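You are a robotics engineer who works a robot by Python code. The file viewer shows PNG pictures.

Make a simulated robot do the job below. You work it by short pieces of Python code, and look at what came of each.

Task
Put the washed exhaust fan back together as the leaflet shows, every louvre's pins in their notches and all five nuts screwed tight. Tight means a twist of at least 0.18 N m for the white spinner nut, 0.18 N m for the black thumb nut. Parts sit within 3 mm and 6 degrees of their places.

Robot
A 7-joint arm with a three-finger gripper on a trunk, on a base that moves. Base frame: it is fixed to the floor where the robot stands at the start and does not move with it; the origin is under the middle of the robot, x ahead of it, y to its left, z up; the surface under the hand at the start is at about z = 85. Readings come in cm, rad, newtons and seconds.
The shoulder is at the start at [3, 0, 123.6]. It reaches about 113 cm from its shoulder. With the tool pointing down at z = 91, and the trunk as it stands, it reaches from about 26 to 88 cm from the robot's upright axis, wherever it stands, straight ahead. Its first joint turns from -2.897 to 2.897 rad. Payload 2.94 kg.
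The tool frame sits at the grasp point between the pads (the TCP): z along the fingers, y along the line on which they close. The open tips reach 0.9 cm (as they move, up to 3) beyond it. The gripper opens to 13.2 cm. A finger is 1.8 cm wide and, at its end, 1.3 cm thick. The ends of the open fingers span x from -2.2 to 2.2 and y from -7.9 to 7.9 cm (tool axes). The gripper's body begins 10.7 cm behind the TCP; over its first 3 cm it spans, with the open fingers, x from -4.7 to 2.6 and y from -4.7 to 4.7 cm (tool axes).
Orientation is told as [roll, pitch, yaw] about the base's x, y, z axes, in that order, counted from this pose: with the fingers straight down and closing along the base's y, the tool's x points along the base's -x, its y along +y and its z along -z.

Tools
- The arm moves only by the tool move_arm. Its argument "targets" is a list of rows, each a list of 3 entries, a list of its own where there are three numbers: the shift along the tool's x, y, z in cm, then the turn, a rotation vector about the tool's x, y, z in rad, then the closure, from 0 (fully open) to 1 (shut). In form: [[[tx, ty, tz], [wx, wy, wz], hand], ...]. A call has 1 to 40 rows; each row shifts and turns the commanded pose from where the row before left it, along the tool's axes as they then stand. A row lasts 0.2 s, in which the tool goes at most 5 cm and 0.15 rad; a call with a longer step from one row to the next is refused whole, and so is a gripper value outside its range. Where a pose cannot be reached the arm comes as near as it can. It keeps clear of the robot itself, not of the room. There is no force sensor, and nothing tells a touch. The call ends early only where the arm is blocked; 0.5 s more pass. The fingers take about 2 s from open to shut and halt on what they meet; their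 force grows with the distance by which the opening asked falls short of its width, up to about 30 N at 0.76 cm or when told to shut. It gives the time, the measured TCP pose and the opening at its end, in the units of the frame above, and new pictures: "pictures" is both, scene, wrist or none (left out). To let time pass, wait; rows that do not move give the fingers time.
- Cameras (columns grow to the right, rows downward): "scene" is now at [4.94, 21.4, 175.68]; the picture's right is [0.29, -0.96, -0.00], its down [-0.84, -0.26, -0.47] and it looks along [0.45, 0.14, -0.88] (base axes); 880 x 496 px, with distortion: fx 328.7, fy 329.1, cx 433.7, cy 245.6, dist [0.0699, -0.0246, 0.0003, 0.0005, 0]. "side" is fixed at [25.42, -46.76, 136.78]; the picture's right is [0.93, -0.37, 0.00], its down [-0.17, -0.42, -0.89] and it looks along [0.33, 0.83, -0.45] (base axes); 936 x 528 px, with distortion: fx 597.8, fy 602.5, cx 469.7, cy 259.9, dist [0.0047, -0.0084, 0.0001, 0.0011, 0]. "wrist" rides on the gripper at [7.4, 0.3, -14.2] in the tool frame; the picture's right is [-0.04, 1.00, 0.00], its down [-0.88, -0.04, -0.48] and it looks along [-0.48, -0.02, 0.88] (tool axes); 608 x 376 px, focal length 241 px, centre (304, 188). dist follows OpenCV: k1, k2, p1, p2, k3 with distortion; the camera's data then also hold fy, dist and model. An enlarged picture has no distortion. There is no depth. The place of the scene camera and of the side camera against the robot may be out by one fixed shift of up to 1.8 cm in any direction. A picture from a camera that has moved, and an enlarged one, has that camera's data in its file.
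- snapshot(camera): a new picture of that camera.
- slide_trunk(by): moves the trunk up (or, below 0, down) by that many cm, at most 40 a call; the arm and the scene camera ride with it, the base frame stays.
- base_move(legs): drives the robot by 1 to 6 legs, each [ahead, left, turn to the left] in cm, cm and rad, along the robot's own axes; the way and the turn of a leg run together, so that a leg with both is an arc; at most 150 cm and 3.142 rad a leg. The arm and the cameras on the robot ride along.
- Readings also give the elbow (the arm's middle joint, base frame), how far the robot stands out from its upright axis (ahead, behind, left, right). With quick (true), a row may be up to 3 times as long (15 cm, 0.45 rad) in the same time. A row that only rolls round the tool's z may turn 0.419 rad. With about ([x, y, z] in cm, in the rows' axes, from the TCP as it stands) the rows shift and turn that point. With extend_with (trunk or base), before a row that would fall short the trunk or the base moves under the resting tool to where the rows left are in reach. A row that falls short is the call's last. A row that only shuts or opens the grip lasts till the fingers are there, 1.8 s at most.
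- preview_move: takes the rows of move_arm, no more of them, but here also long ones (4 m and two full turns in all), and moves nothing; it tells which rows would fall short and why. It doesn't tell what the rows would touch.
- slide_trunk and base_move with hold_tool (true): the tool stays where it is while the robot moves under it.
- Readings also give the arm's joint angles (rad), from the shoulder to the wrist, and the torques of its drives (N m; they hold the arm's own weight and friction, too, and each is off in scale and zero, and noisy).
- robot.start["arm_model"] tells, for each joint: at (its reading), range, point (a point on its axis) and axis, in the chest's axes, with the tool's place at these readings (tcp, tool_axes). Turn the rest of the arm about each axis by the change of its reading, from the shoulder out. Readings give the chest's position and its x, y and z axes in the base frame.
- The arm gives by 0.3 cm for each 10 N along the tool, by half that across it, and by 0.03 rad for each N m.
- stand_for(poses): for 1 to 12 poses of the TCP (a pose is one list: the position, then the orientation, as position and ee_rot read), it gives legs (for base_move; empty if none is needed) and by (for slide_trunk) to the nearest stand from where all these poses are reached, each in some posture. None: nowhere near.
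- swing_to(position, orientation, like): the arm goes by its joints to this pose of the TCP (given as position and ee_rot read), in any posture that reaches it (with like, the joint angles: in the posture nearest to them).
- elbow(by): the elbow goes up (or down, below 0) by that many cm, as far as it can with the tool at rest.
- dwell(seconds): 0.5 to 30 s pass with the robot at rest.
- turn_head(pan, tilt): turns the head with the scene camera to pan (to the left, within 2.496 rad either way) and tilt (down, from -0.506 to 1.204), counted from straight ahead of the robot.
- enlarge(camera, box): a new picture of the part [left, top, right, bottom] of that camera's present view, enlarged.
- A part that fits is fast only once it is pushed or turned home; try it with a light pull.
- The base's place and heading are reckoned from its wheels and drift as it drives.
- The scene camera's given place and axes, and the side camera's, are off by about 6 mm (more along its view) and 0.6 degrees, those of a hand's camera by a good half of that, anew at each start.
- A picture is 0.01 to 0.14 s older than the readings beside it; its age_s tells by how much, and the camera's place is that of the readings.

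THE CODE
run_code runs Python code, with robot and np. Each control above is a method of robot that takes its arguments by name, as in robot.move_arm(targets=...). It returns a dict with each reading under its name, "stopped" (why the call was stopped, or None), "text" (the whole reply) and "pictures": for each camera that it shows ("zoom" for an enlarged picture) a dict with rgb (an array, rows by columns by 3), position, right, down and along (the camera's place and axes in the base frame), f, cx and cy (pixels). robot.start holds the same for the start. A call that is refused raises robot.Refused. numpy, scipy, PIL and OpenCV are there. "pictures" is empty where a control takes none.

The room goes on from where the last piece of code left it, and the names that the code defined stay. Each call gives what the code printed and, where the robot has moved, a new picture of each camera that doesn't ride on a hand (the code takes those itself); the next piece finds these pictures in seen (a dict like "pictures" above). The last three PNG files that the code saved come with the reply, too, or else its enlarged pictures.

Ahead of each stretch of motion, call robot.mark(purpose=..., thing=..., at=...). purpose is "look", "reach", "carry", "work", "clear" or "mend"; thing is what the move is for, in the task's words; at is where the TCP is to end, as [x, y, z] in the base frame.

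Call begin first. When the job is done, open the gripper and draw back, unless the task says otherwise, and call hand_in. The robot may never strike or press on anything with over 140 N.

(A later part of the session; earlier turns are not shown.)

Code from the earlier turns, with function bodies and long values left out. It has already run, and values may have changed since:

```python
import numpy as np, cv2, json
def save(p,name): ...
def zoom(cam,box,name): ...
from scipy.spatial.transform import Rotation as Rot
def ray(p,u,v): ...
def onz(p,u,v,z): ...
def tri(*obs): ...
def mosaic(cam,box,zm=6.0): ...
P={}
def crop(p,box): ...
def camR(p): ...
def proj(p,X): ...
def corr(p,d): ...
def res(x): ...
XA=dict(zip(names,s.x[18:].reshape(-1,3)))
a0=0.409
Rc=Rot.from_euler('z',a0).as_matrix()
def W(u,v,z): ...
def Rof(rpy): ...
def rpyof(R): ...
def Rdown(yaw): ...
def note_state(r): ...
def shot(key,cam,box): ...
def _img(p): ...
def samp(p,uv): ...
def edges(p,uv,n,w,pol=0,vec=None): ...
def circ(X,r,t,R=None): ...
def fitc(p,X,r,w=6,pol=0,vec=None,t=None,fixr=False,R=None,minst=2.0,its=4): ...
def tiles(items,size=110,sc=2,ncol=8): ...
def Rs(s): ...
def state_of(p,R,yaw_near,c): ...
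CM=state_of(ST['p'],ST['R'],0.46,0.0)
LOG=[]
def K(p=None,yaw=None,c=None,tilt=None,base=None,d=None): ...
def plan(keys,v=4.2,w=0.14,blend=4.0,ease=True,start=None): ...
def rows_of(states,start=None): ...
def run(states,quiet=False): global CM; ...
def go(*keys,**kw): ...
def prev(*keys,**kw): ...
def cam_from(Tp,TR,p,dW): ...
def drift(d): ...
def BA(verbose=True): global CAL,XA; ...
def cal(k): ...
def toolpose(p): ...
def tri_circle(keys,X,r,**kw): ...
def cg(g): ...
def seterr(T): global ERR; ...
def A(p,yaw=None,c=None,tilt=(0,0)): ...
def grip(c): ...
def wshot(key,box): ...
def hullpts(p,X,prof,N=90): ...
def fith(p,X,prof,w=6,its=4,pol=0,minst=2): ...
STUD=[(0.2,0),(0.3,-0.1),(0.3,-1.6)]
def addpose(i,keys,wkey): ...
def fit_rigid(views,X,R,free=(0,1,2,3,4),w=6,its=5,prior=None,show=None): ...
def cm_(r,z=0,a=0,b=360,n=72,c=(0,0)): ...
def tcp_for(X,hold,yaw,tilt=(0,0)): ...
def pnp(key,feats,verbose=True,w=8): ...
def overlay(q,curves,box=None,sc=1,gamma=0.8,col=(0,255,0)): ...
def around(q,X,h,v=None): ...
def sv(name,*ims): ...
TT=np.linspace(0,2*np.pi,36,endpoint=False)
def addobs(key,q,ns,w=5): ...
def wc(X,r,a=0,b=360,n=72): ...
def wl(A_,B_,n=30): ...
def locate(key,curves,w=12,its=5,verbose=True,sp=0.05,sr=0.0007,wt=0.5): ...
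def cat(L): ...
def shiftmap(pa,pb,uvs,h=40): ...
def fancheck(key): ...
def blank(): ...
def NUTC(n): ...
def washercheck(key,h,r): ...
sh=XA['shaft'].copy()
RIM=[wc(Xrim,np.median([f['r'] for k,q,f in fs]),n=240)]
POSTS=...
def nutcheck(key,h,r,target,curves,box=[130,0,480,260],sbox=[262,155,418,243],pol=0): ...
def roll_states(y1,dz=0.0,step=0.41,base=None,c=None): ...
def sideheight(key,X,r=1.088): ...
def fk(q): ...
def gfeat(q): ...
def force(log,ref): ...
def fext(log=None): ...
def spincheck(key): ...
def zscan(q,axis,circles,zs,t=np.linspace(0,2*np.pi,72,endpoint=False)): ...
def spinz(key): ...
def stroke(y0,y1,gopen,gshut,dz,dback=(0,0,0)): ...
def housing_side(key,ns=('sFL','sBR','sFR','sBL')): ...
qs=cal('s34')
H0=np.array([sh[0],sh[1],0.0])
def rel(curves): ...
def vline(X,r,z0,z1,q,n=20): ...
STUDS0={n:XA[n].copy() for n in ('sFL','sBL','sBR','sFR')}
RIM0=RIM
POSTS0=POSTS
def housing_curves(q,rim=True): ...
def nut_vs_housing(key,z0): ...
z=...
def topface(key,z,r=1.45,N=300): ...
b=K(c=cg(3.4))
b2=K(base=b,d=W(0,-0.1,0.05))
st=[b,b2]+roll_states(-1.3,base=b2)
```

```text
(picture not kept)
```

```python
robot.mark(purpose='clear',thing='white spinner nut',at=[43.5,65.7,93.6])
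grip(cg(3.6)); print(fext())
def fit2d(Lp,Wp):
    Lp,Wp=np.asarray(Lp,float),np.asarray(Wp,float); a,b=Lp[:,:2]-Lp[:,:2].mean(0),Wp[:,:2]-Wp[:,:2].mean(0)
    th=np.arctan2((a[:,0]*b[:,1]-a[:,1]*b[:,0]).sum(),(a*b).sum()); R=Rot.from_euler('z',th).as_matrix(); X=Wp.mean(0)-R@Lp.mean(0); return X,R,th,(Lp@R.T+X-Wp)
HL=np.array([[-10.6,10.5,0],[-10.6,-10.5,0],[10.6,6,0],[10.6,-6,0]])
FX,FR_,fth,e=fit2d(HL,[XA[n] for n in ('fFL','fFR','fBL','fBR')]); print(FX,fth-a0,e.round(3).tolist())
def rectify(q,X,R,xr,yr,z=0,res=0.02,grid=1.0):
    xs=np.arange(xr[0],xr[1],res)+res/2; ys=np.arange(yr[1],yr[0],-res)-res/2; xx,yy=np.meshgrid(xs,ys)
    uv=proj(q,np.stack([xx,yy,0*xx+z],-1)@R.T+X); im=cv2.remap(q['rgb'],(uv[...,0]-0.5).astype(np.float32),(uv[...,1]-0.5).astype(np.float32),cv2.INTER_CUBIC)
    im=(255*(im/255.)**0.6).astype(np.uint8)
    for x in np.arange(np.ceil(xr[0]),xr[1],grid):
        i=int(round((x-xr[0])/res)); cv2.line(im,(i,0),(i,8),(0,255,0),1); cv2.putText(im,'%g'%x,(i+2,20),0,0.4,(0,255,0),1)
    for y in np.arange(np.ceil(yr[0]),yr[1],grid):
        i=int(round((yr[1]-y)/res)); cv2.line(im,(0,i),(8,i),(0,255,0),1); cv2.putText(im,'%g'%y,(10,i+4),0,0.4,(0,255,0),1)
    return im
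sv('a.png',rectify(cal('w1'),FX,FR_,(-13,-7),(-13,13),res=0.025),rectify(cal('w8'),FX,FR_,(-13,-7),(-13,13),res=0.025),rectify(cal('w8'),FX,FR_,(7,13),(-13,13),res=0.025),rectify(cal('s0a'),FX,FR_,(7,13),(-13,13),res=0.025))
sv('b.png',overlay(cal('s0a'),[],(1200,570,1560,800),3,gamma=0.55))
```

```text
t 122.4 n 1 cmd [43.5656 65.928  93.3242  0.0035  0.0006 -1.61    0.7242] err [-0.1556 -0.288  -0.0442 -0.0008 -0.0057 -0.003 ] gap 3.63 
  q [-0.367, 0.578, 0.447, 1.447, 0.0, 0.658, 2.438] tau [0.73, -28.64, -23.13, -10.36, -0.17, -0.01, 0.08] trunk [-30.0, 24.0]
(array([-0.4583, -0.6352,  1.4591]), np.float64(0.015027033600292589))
[55.606  30.2041 87.3812] 0.019355986500221245 [[-0.007, -0.0, -0.003], [-0.003, -0.001, -0.0], [0.003, -0.002, 0.0], [0.008, 0.003, 0.003]]
at 122 s; pictures: scene, side, a.png, b.png
```

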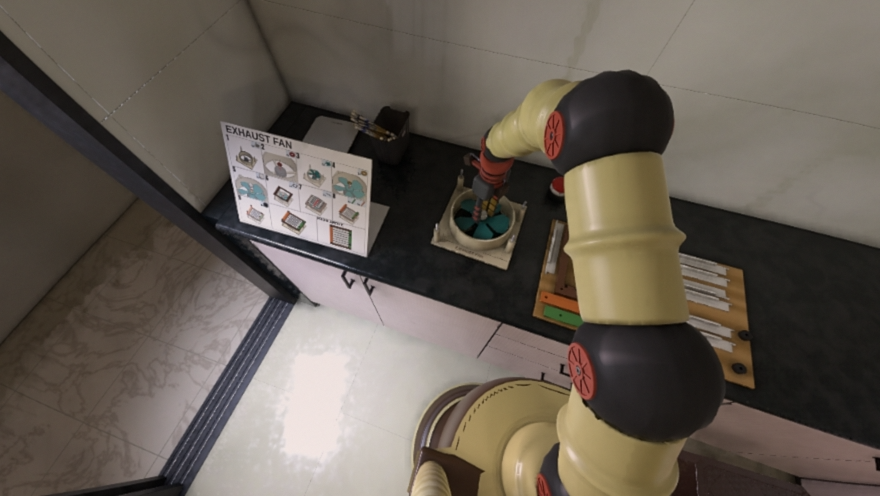

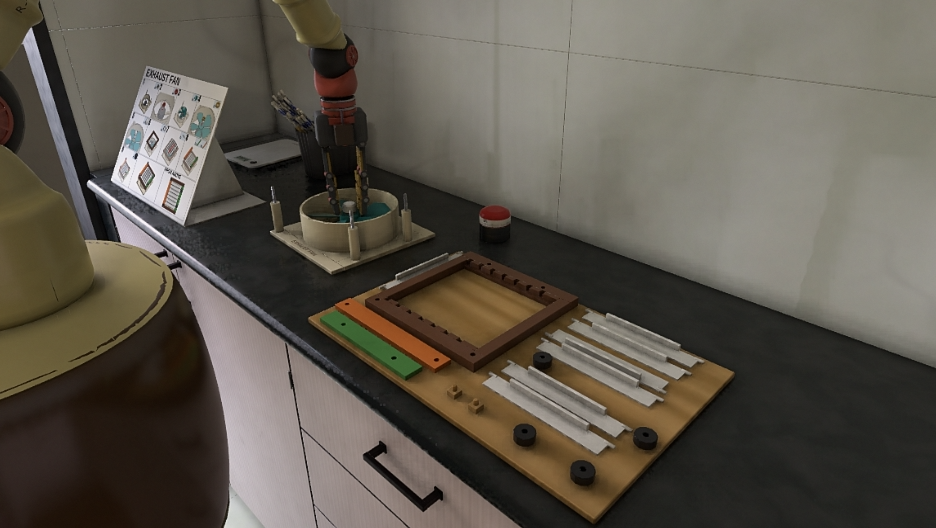

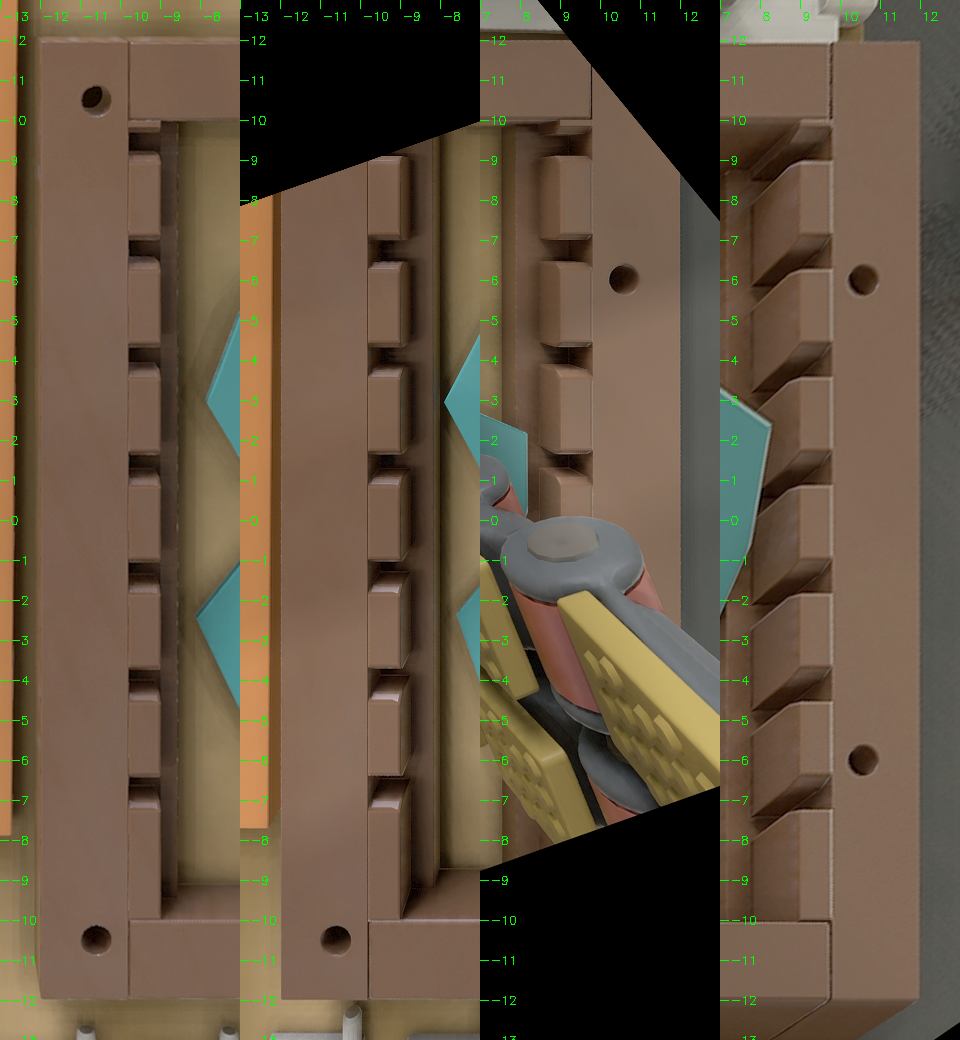

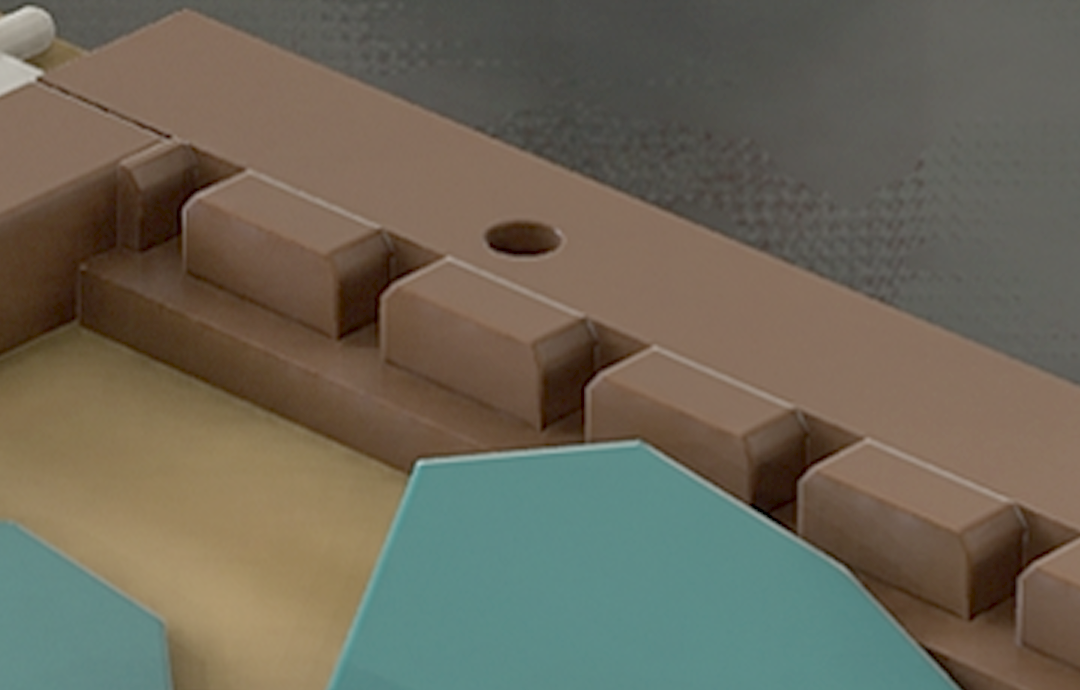

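```python
for n in sorted(XA):
    if n[0] in 'Lpr' and n not in('red','redpeg'): print(n,((XA[n]-FX)@FR_).round(2),end='; ')
zl=XA['L1l'][2]-FX[2]
sv('a.png',rectify(cal('w1'),FX,FR_,(-13,15),(-34,-9),z=zl,res=0.03))
sv('b.png',rectify(cal('w20'),FX,FR_,(-14,-4),(-33,-11),z=zl,res=0.025),rectify(cal('w20'),FX,FR_,(-14,-4),(-33,-11),z=zl+1.1,res=0.025),rectify(cal('w15'),FX,FR_,(-14,-4),(-33,-11),z=zl+1.1,res=0.025))
```

```text
L1l [-12.91 -14.48  -1.39]; L1r [-13.02 -32.23  -1.37]; L2l [ -9.22 -14.5   -1.38]; L2r [ -9.34 -32.26  -1.38]; L3l [ -1.83 -14.56  -1.38]; L3r [ -1.93 -32.33  -1.38]; L4l [  4.16 -14.1   -1.38]; L4r [  4.12 -31.8   -1.37]; L5l [  5.59 -14.61  -1.38]; L5r [  5.43 -32.37  -1.38]; L6l [  9.27 -14.63  -1.38]; L6r [  9.13 -32.39  -1.38]; p1l [-10.69 -13.72  -1.32]; p1r [-10.85 -33.06  -1.31]; r1l [-10.7  -17.45  -0.32]; r1r [-10.82 -29.3   -0.2 ]; r3l [  0.34 -17.57  -0.3 ]; r3r [  0.22 -29.39  -0.16]; r4l [  1.86 -17.02  -0.38]; r4r [  1.79 -28.86  -0.22];
at 122 s; pictures: a.png, b.png
```

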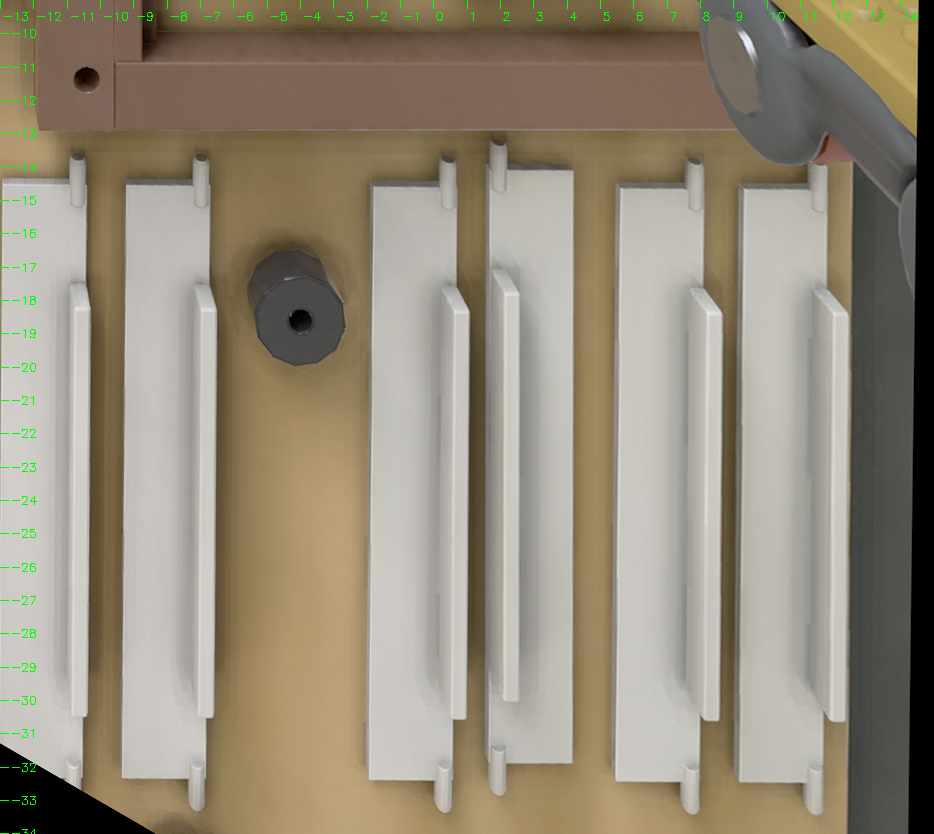

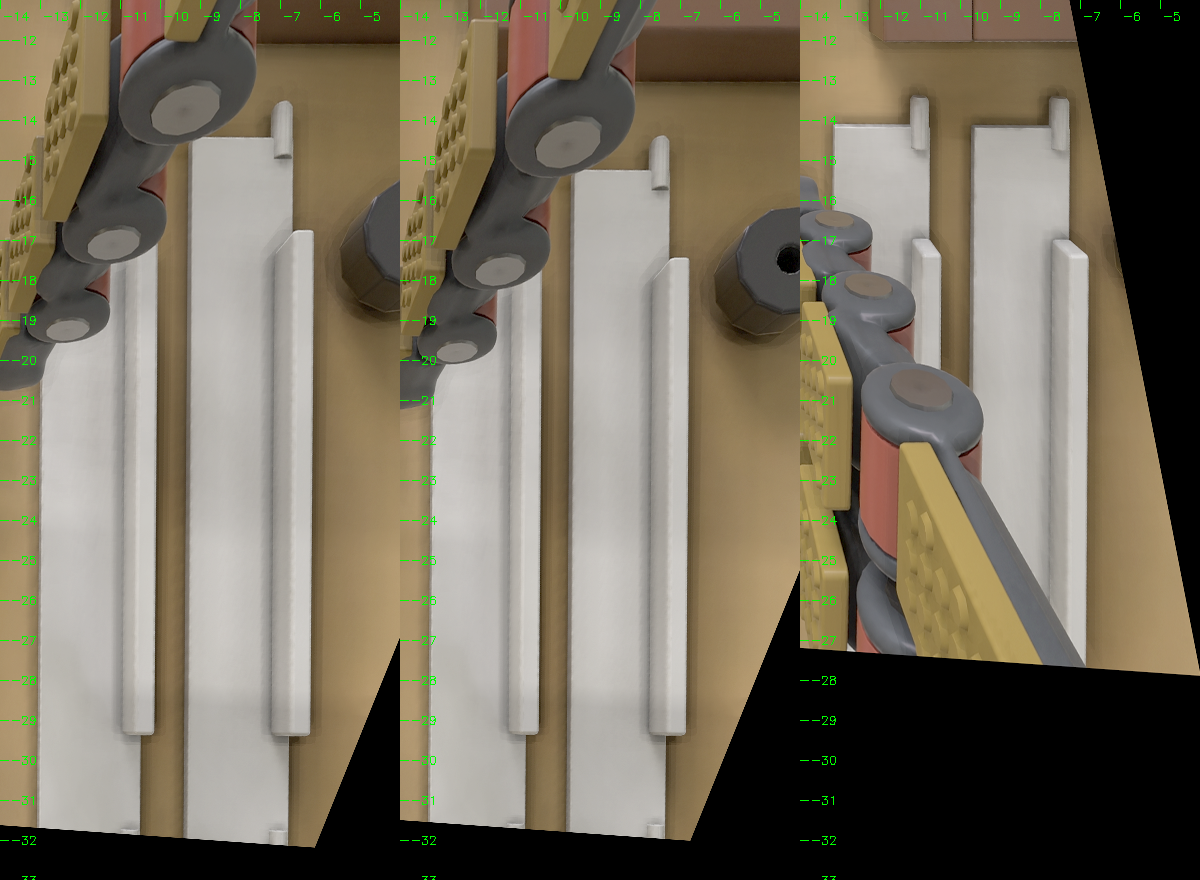

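```python
GP=FX+FR_@np.array([-0.5,-11,0]); YG=fth
robot.mark(purpose='reach',thing='frame',at=[GP[0],GP[1],88.9])
ERR=np.array([-0.1,-0.25,0.05,0.0,0.0,0.0,0])
go(K(d=[0,0,8],yaw=-1.3),K(p=W(64,22,101.5),yaw=-0.4,c=cg(3.0)),A([GP[0],GP[1],97],YG-0.05,cg(2.8)),A([GP[0],GP[1],91.5],YG,cg(2.8)))
def frame_model():
    L=[wl([-12,-11.8,0],[-12,11.8,0],50),wl([12,-11.8,0],[12,11.8,0],50),wl([-11.8,12,0],[11.8,12,0],50),wl([-11.8,-12,0],[11.8,-12,0],50),
       wl([-9.5,10,0],[9.5,10,0],40),wl([-9.5,-10,0],[9.5,-10,0],40)]
    return L
FHOLES=[wc(h,0.385,n=30) for h in HL]
def tf(curves,X,R): return [(c[0]@R.T+X,c[1]@R.T) for c in curves]
wshot('w36',[120,0,608,290])
q=locate('w36',tf(FHOLES+frame_model(),FX,FR_)+NUTC('n4')+NUTC('n1')+[wc(XA['oR'],.385,n=24)]); print(seterr(q['T']),(q['T'][0]-FX)@FR_)
sv('a.png',cv2.resize(overlay(q,[q['e']]),None,fx=0.42,fy=0.42,interpolation=cv2.INTER_AREA))
```

```text
t 127.7 n 19 cmd [59.8203 20.2403 91.45    0.      0.      0.4284  0.7848] err [-0.0503 -0.3203  0.14    0.0009  0.0004 -0.0054] gap 2.83 
  q [0.449, 0.515, 0.52, 1.518, 0.003, 0.583, -0.417] tau [0.61, -28.4, -22.83, -9.59, -0.08, -0.05, 0.1] trunk [-30.0, 24.0]
locate w36 shift [-0.0195  0.0376  0.0259 -0.0005 -0.0009  0.0008] n 299 inl 0.69
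[-0.0103 -0.248   0.1429  0.0005 -0.0009 -0.0042  0.    ] [ -0.4176 -11.0355   4.2117]
at 128 s; pictures: scene, side, a.png
```

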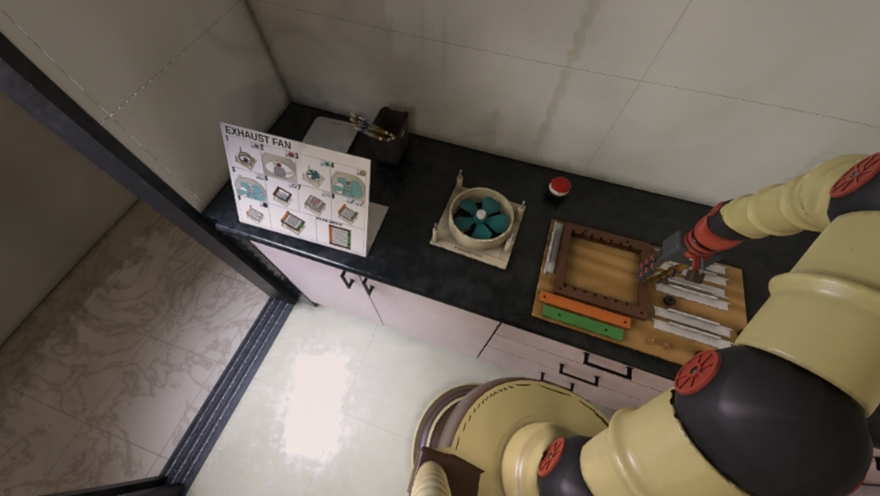

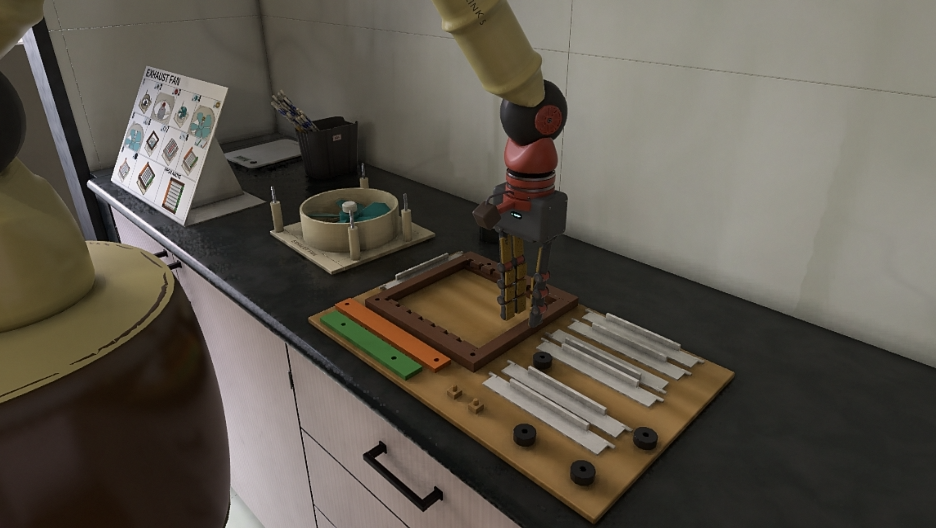

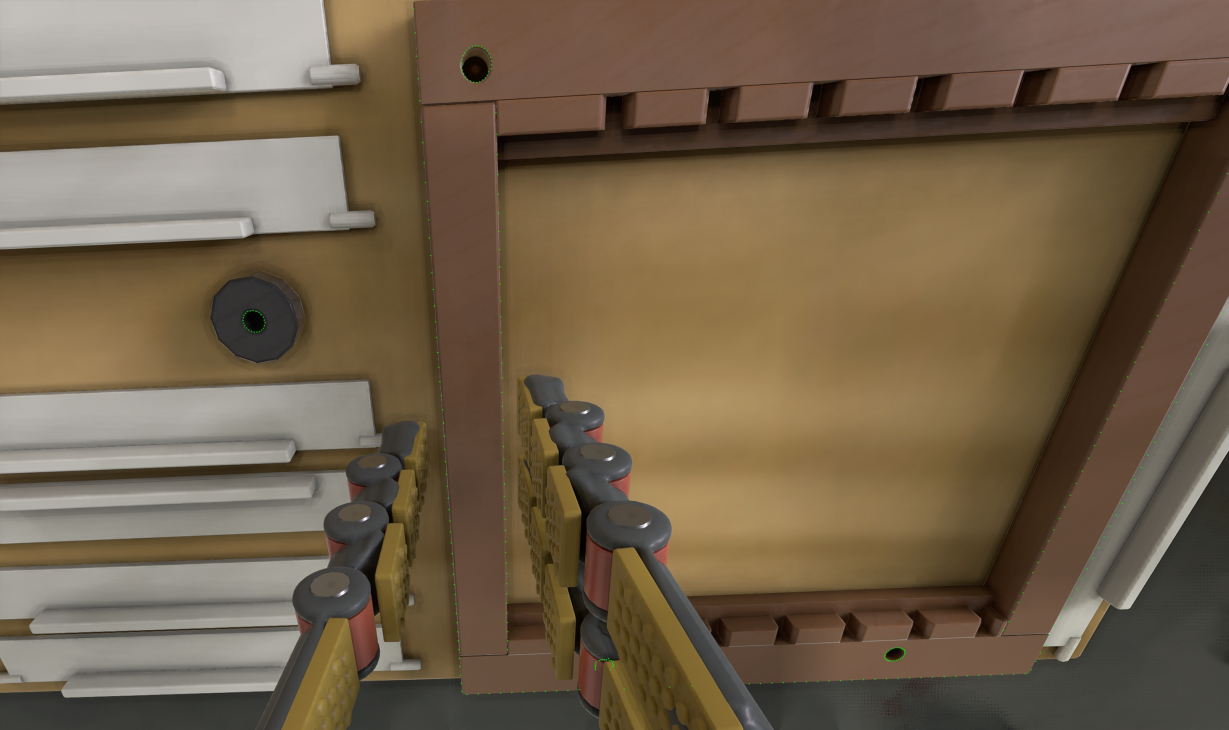

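```python
shot('s36','side',[262,155,418,243]); print(*nut_vs_housing('s36',0.39))
go(A([GP[0],GP[1],88.85],YG,cg(2.6)),v=1.5)
grip(1.0); print(fext()); ref0=LOG[-1]
robot.mark(purpose='carry',thing='frame',at=[33.3,61.3,95.3])
go(K(d=[0,0,3.0]),v=1.2); print(fext())
wshot('w37',[120,0,608,290]); shot('s37','side',[350,235,600,375])
q=locate('w37',NUTC('n4')+NUTC('n1')+[wc(XA['oR'],.385,n=24)]); Tp,TR=q['T']; print(seterr(q['T']))
qs=cal('s37'); FM=cat(FHOLES+frame_model())
sv('a.png',cv2.resize(overlay(qs,[FM[0]@FR_.T+FX+[0,0,3]]),None,fx=0.8,fy=0.8,interpolation=cv2.INTER_AREA))
```

```text
[ 0.0055 -0.1246  0.    ] -0.013 0.3862 [(490, 0.19)] [(90, 0.14)]
t 129.4 n 4 cmd [59.7306 20.2383 88.7071 -0.0005  0.0009  0.4325  0.8   ] err [-0.0106 -0.3383  0.1729 -0.0012  0.0005  0.0025] gap 2.52 
  q [0.449, 0.569, 0.515, 1.517, -0.002, 0.539, -0.421] tau [1.67, -27.16, -21.84, -9.58, -0.14, -0.23, 0.06] trunk [-30.0, 24.0]
t 130.9 n 1 cmd [59.7306 20.2383 88.7071 -0.0005  0.0009  0.4325  1.    ] err [-0.0506 -0.3683  0.1329  0.0019  0.0009  0.0015] gap 2.01 
  q [0.45, 0.569, 0.515, 1.517, 0.005, 0.539, -0.426] tau [1.4, -28.23, -21.86, -8.61, 0.09, -0.18, -0.12] trunk [-30.0, 24.0]
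(array([ 2.0618, -0.0862, -0.5297]), np.float64(-0.18752789641091533))
t 132.3 n 5 cmd [59.7306 20.2383 91.7071 -0.0005  0.0009  0.4325  1.    ] err [ 0.0894 -0.1883 -0.0871  0.0009 -0.0018  0.0015] gap 2.01 
  q [0.447, 0.522, 0.501, 1.538, 0.002, 0.574, -0.424] tau [1.29, -29.45, -23.61, -9.97, 0.07, -0.07, 0.06] trunk [-30.0, 24.0]
(array([ 1.7561,  0.0045, -3.3557]), np.float64(-0.008692052730713856))
locate w37 shift [-0.0402 -0.0357  0.     -0.      0.     -0.0001] n 24 inl 0.83
[ 0.0334 -0.167  -0.0934  0.0006 -0.0027  0.0009  0.    ]
at 132 s; pictures: scene, side, a.png
```

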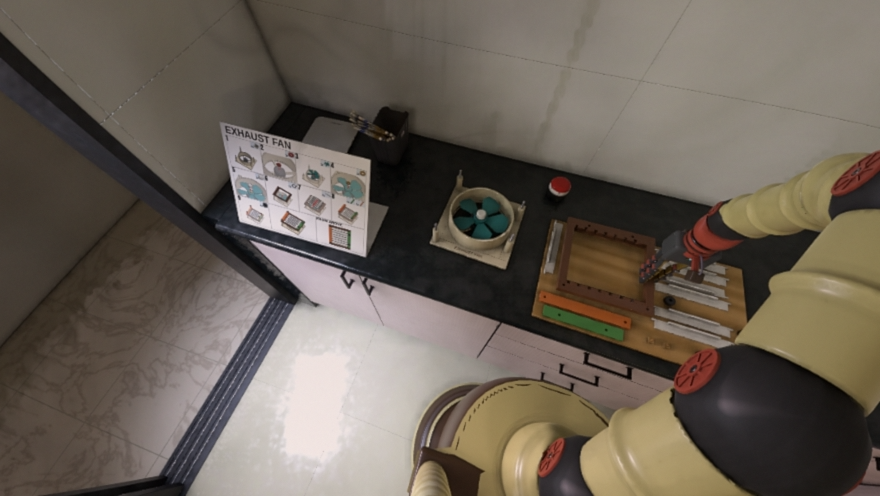

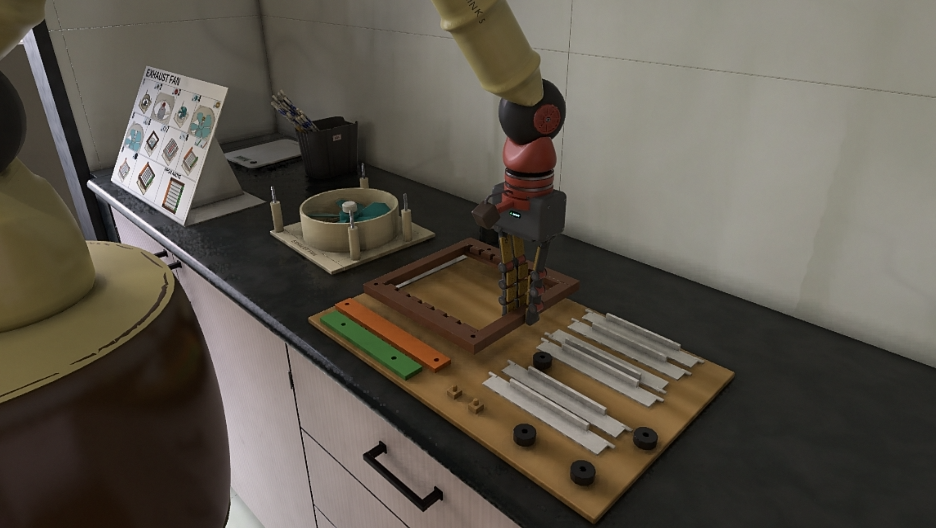

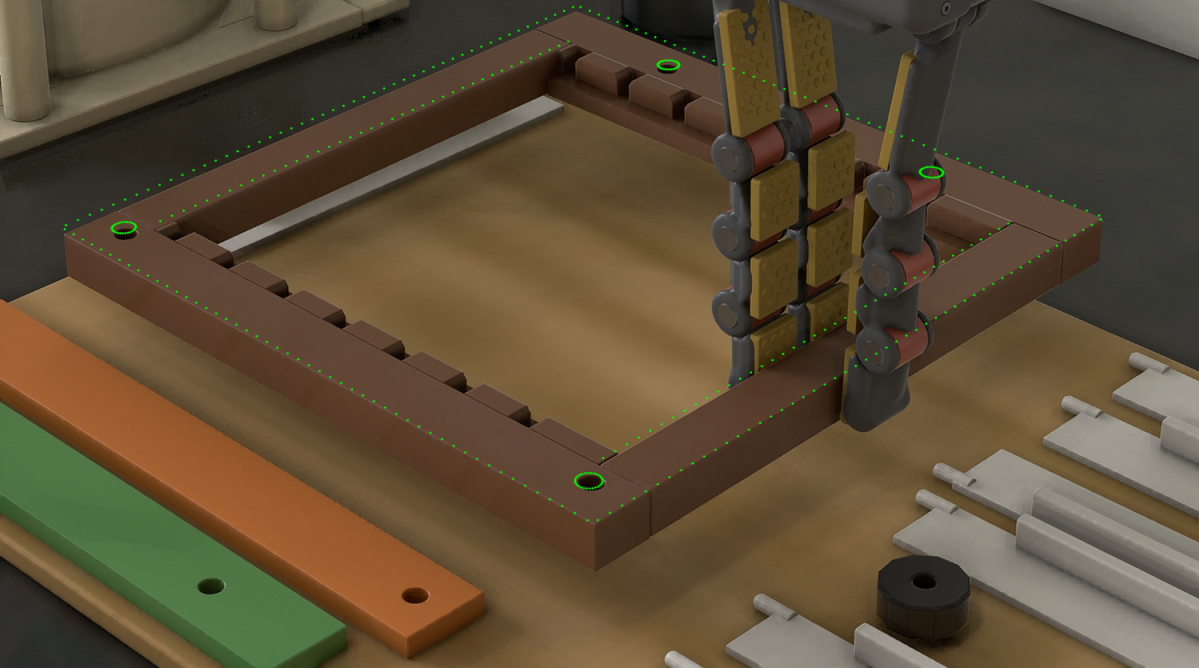

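```python
X,R,st,dat=fit_rigid([(q,*FM,1,0),(qs,*FM,1,0)],FX+[0,0,2.85],FR_,free=range(6),w=12,its=6)
print(st,X,Rot.from_matrix(R@FR_.T).as_rotvec())
FH=(TR.T@(X-Tp),TR.T@R); print(FH[0],Rot.from_matrix(FH[1]@Rdown(0).T@np.eye(3)).as_rotvec())
def set_housing(dX,dth):
    global STUDS,HX,HR,RIM,POSTS,HP
    HR=Rot.from_euler('z',dth).as_matrix(); HX=H0+dX; mv=lambda c:[((a-H0)@HR.T+HX,b@HR.T) for a,b in c]
    STUDS={n:HR@(x-H0)+HX for n,x in STUDS0.items()}; RIM=mv(RIM0); POSTS=mv(POSTS0)
    X,R,th,e=fit2d(HL,[STUDS[n] for n in ('sBL','sFL','sBR','sFR')]); HP=(X,R,th); return X,th-a0,e.round(3).tolist()
print(set_housing(W(-0.02,-0.112,0),-0.0124))
def tool_for(X,R,held,yaw_near):
    TR=R@held[1].T; Tp=X-TR@held[0]; return state_of(Tp,TR,yaw_near,CM[6])
def As(s): s=s.copy(); s[:6]-=ERR[:6]; return s
ERR=np.array([-0.15,-0.22,0.05,0.001,-0.001,0.003,0])
tg=tool_for(HP[0]+[0,0,1.7+0.9],HP[1],FH,-1.2); print(tg)
ks=(K(d=[0,0,8.8]),As(K(base=tg,p=W(59,16,101.3),yaw=-0.45)),As(K(base=tg,d=[0,0,2.0])),As(tg))
prev(*ks,v=3.2,w=0.11); go(*ks,v=3.2,w=0.11,blend=3); print(fext())
wshot('w38',[120,0,608,290]); shot('s38','side',[255,135,450,250]); shot('c38','scene',[415,160,561,270])
sv('a.png',cv2.resize(P['w38']['rgb'],None,fx=0.42,fy=0.42,interpolation=cv2.INTER_AREA)); save(P['s38'],'b.png')
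```

```text
[(189, 0.83), (376, 0.48)] [55.6913 30.3107 90.1511] [-0.0037 -0.003   0.0034]
[-0.6022 11.0039  1.4562] [0.0039 0.0005 0.0018]
(array([43.4535, 65.6802, 95.4928]), np.float64(-1.6036919132149865), [[-0.004, -0.024, -0.002], [0.002, -0.011, 0.001], [-0.005, -0.004, 0.002], [0.007, 0.039, -0.001]])
[32.9982 62.1788 99.5056  0.001  -0.0038 -1.1929  1.    ]
22 every row is in reach
t 138.4 n 22 cmd [33.1482 62.3988 99.4556 -0.     -0.0028 -1.1959  1.    ] err [ 0.0818 -0.2888 -0.1756  0.0021  0.0004 -0.0001] gap 2.01 
  q [-0.463, 0.297, 0.513, 1.705, -0.002, 0.62, 2.121] tau [0.62, -25.65, -23.83, -11.11, -0.01, -0.41, -0.08] trunk [-30.0, 24.0]
(array([ 0.0313, -1.2251, -2.7517]), np.float64(-0.1451225348027882))
at 138 s; pictures: scene, side, a.png, b.png
```

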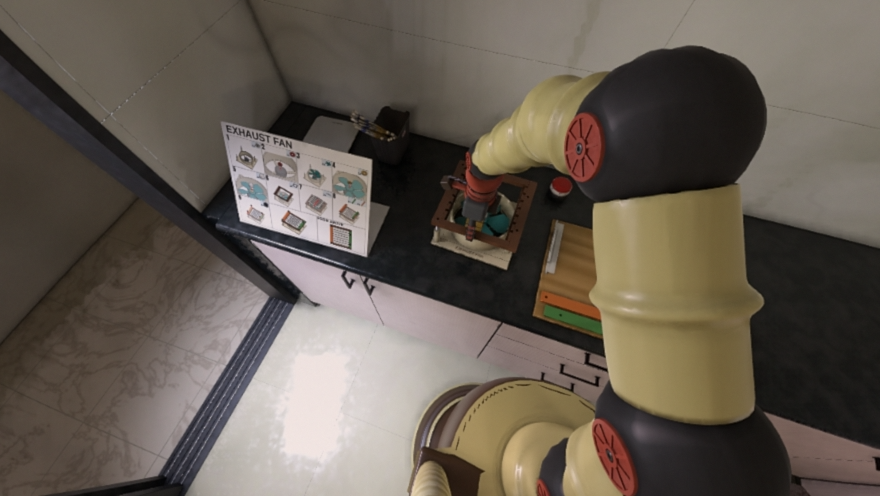

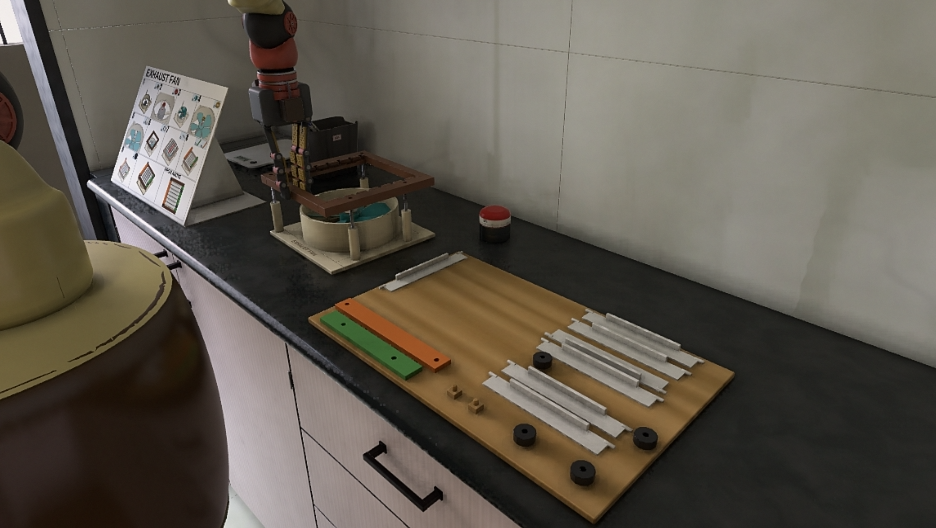

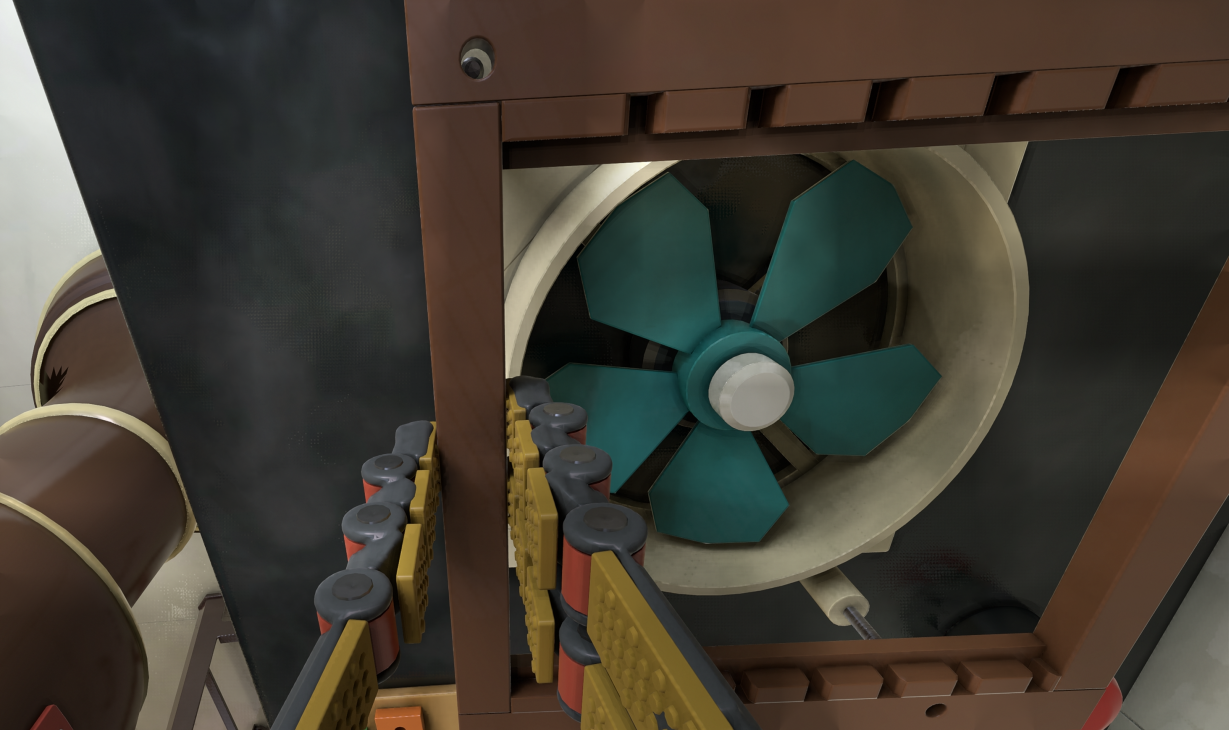

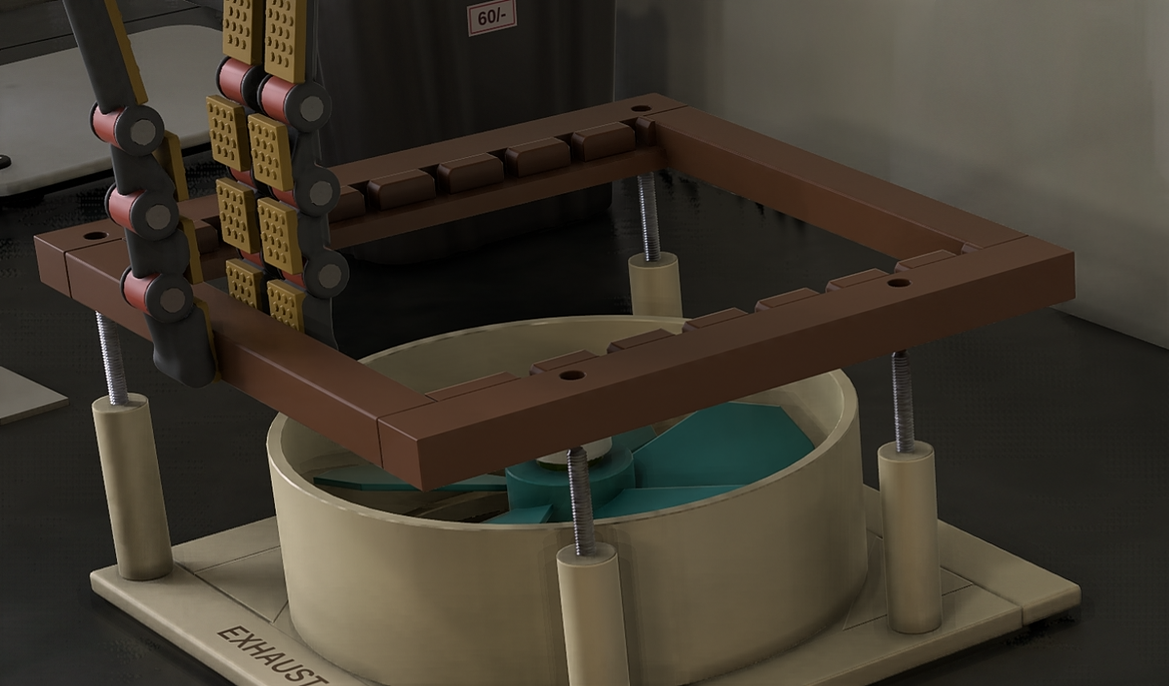

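```python
SPIN=[wc([HX[0],HX[1],sh[2]+0.39],1.09,n=60)]
def framecheck(n,show=True):
    q=locate('w'+n,RIM+POSTS+SPIN); Tp,TR=q['T']; print('ERR',seterr(q['T'])); qs=cal('s'+n)
    X,R,st,dat=fit_rigid([(q,*FM,1,0),(qs,*FM,1,0)],Tp+TR@FH[0],TR@FH[1],free=range(6),w=7,its=5)
    print(st,'in tool',TR.T@(X-Tp),'rot vs goal',Rot.from_matrix(R@HP[1].T).as_rotvec())
    for h,nm in zip(HL,('sBL','sFL','sBR','sFR')): print(nm,'hole bottom - tip (u,v,z)',((X+R@(h+[0,0,-1.7])-STUDS[nm])@Rc).round(3))
    Xh,Rh,st,_=fit_rigid([(qs,*rel(housing_curves(qs)),1,0)],HX,HR,free=(0,1,5),w=4); print('housing by side',(Xh-H0)@Rc,Rot.from_matrix(Rh).as_rotvec()[2])
    if show: sv('a.png',overlay(q,[dat[0][2],circ(STUDS['sFL'],0.2,TT)],around(q,STUDS['sFL'],110),2),overlay(q,[dat[0][2],q['e']],around(q,STUDS['sBR'],220),1))
    return q,X,R
q,X,R=framecheck('38')
```

```text
locate w38 shift [-0.0997  0.0867 -0.0154  0.001   0.0001  0.0004] n 336 inl 0.71
ERR [-0.0701 -0.1627 -0.1603  0.0039 -0.     -0.0001  0.    ]
[(197, 0.52), (389, 0.34)] in tool [-0.6062 10.9928  1.5432] rot vs goal [0.0013 0.0059 0.001 ]
sBL hole bottom - tip (u,v,z) [ 0.051 -0.015  0.583]
sFL hole bottom - tip (u,v,z) [ 0.061 -0.027  0.692]
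sBR hole bottom - tip (u,v,z) [ 0.079 -0.002  0.539]
sFR hole bottom - tip (u,v,z) [0.106 0.021 0.596]
housing by side [ 0.0112 -0.112   0.    ] -0.013060157092505346
at 138 s; pictures: a.png
```

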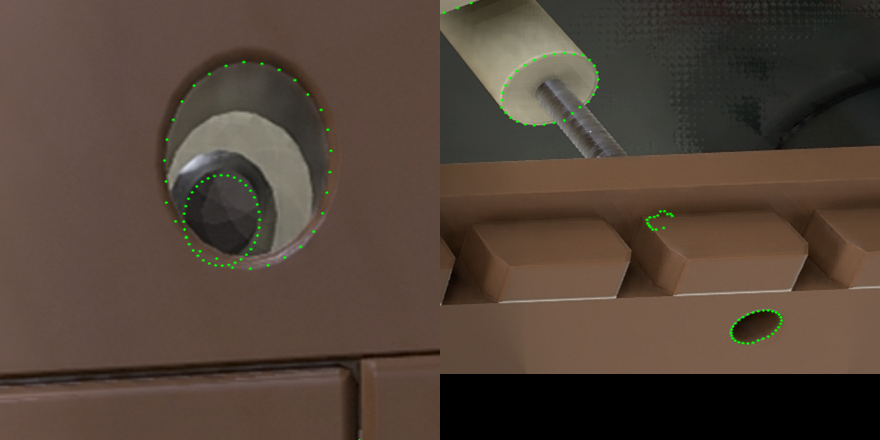

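```python
run([K(d=W(-0.04,0,-0.25)),K(d=W(-0.04,0,-0.48))]); print(fext())
wshot('w39',[150,0,608,290]); shot('s39','side',[255,135,450,250])
q,X,R=framecheck('39')
```

```text
t 139.3 n 2 cmd [33.1115 62.3829 98.9756 -0.     -0.0028 -1.1959  1.    ] err [ 0.0285 -0.1729 -0.0956 -0.0035 -0.0018  0.0009] gap 2.01 
  q [-0.464, 0.304, 0.517, 1.702, -0.007, 0.613, 2.126] tau [1.35, -25.96, -23.37, -11.0, -0.14, -0.49, 0.02] trunk [-30.0, 24.0]
(array([-1.0019, -0.5464, -2.4695]), np.float64(-0.044899573484415534))
locate w39 shift [-0.1461 -0.0611  0.045   0.0005 -0.0002 -0.0001] n 332 inl 0.74
ERR [-0.1    -0.1601 -0.0847 -0.0013 -0.0021  0.0007  0.    ]
[(203, 0.55), (388, 0.34)] in tool [-0.601  10.9904  1.5738] rot vs goal [-0.0045  0.0029  0.0017]
sBL hole bottom - tip (u,v,z) [-0.024  0.     0.09 ]
sFL hole bottom - tip (u,v,z) [-0.014 -0.026  0.185]
sBR hole bottom - tip (u,v,z) [0.019 0.011 0.18 ]
sFR hole bottom - tip (u,v,z) [0.046 0.025 0.229]
housing by side [ 0.0129 -0.1091  0.    ] -0.013035907597281645
at 139 s; pictures: scene, side, a.png
```

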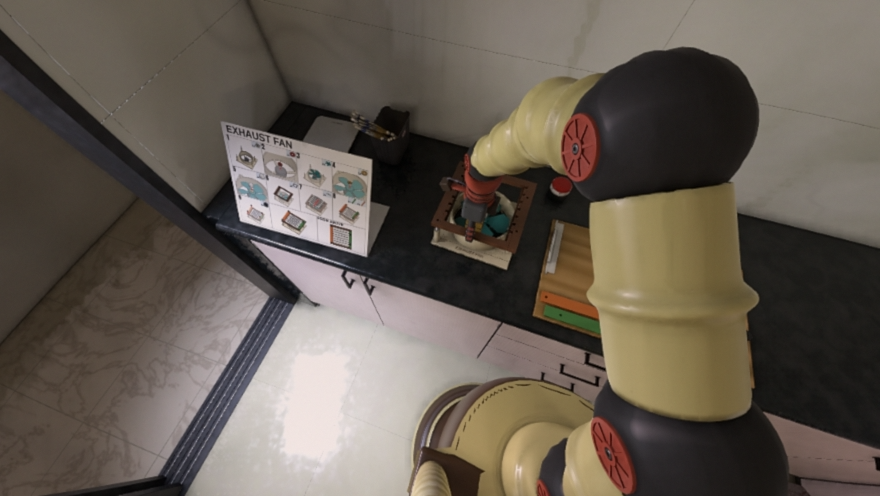

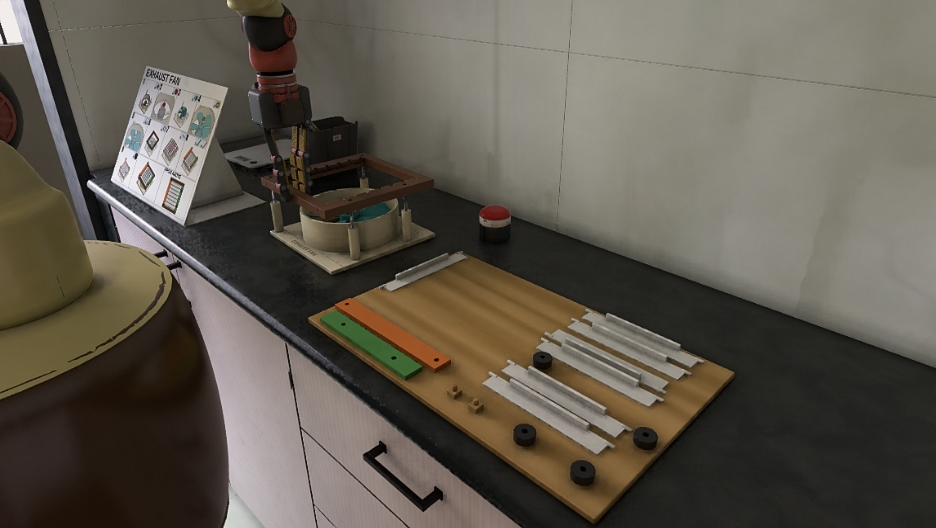

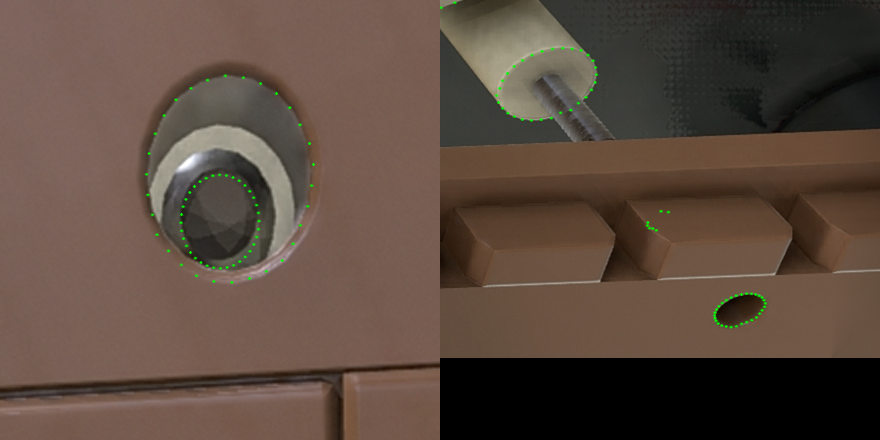

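```python
run([K(d=[0,0,-0.2]),K(d=[0,0,-0.5]),K(d=[0,0,-0.8])]); F,_=fext(); print(F)
wshot('w40',[150,0,608,290]); shot('s40','side',[255,135,450,250])
q,X,R=framecheck('40')
```

```text
t 140.2 n 3 cmd [33.1115 62.3829 98.1756 -0.     -0.0028 -1.1959  1.    ] err [ 0.0485 -0.1829 -0.1656 -0.0009 -0.0029  0.0009] gap 2.01 
  q [-0.466, 0.312, 0.524, 1.7, -0.007, 0.597, 2.126] tau [0.73, -25.95, -23.44, -10.8, -0.24, -0.5, 0.08] trunk [-30.0, 24.0]
[-1.1941 -0.8989 -2.402 ]
locate w40 shift [-0.0868 -0.0222  0.0248  0.0002  0.0002 -0.0002] n 324 inl 0.77
ERR [-0.0598 -0.1809 -0.1424  0.0002 -0.0028 -0.0003  0.    ]
[(198, 0.65), (389, 0.5)] in tool [-0.5501 10.9873  1.5341] rot vs goal [-0.0041  0.0037  0.0006]
sBL hole bottom - tip (u,v,z) [ 0.014 -0.003 -0.715]
sFL hole bottom - tip (u,v,z) [ 0.025 -0.007 -0.608]
sBR hole bottom - tip (u,v,z) [ 0.035  0.013 -0.636]
sFR hole bottom - tip (u,v,z) [ 0.062  0.04  -0.58 ]
housing by side [ 0.0137 -0.1081  0.    ] -0.01304274686376918
at 140 s; pictures: scene, side, a.png
```

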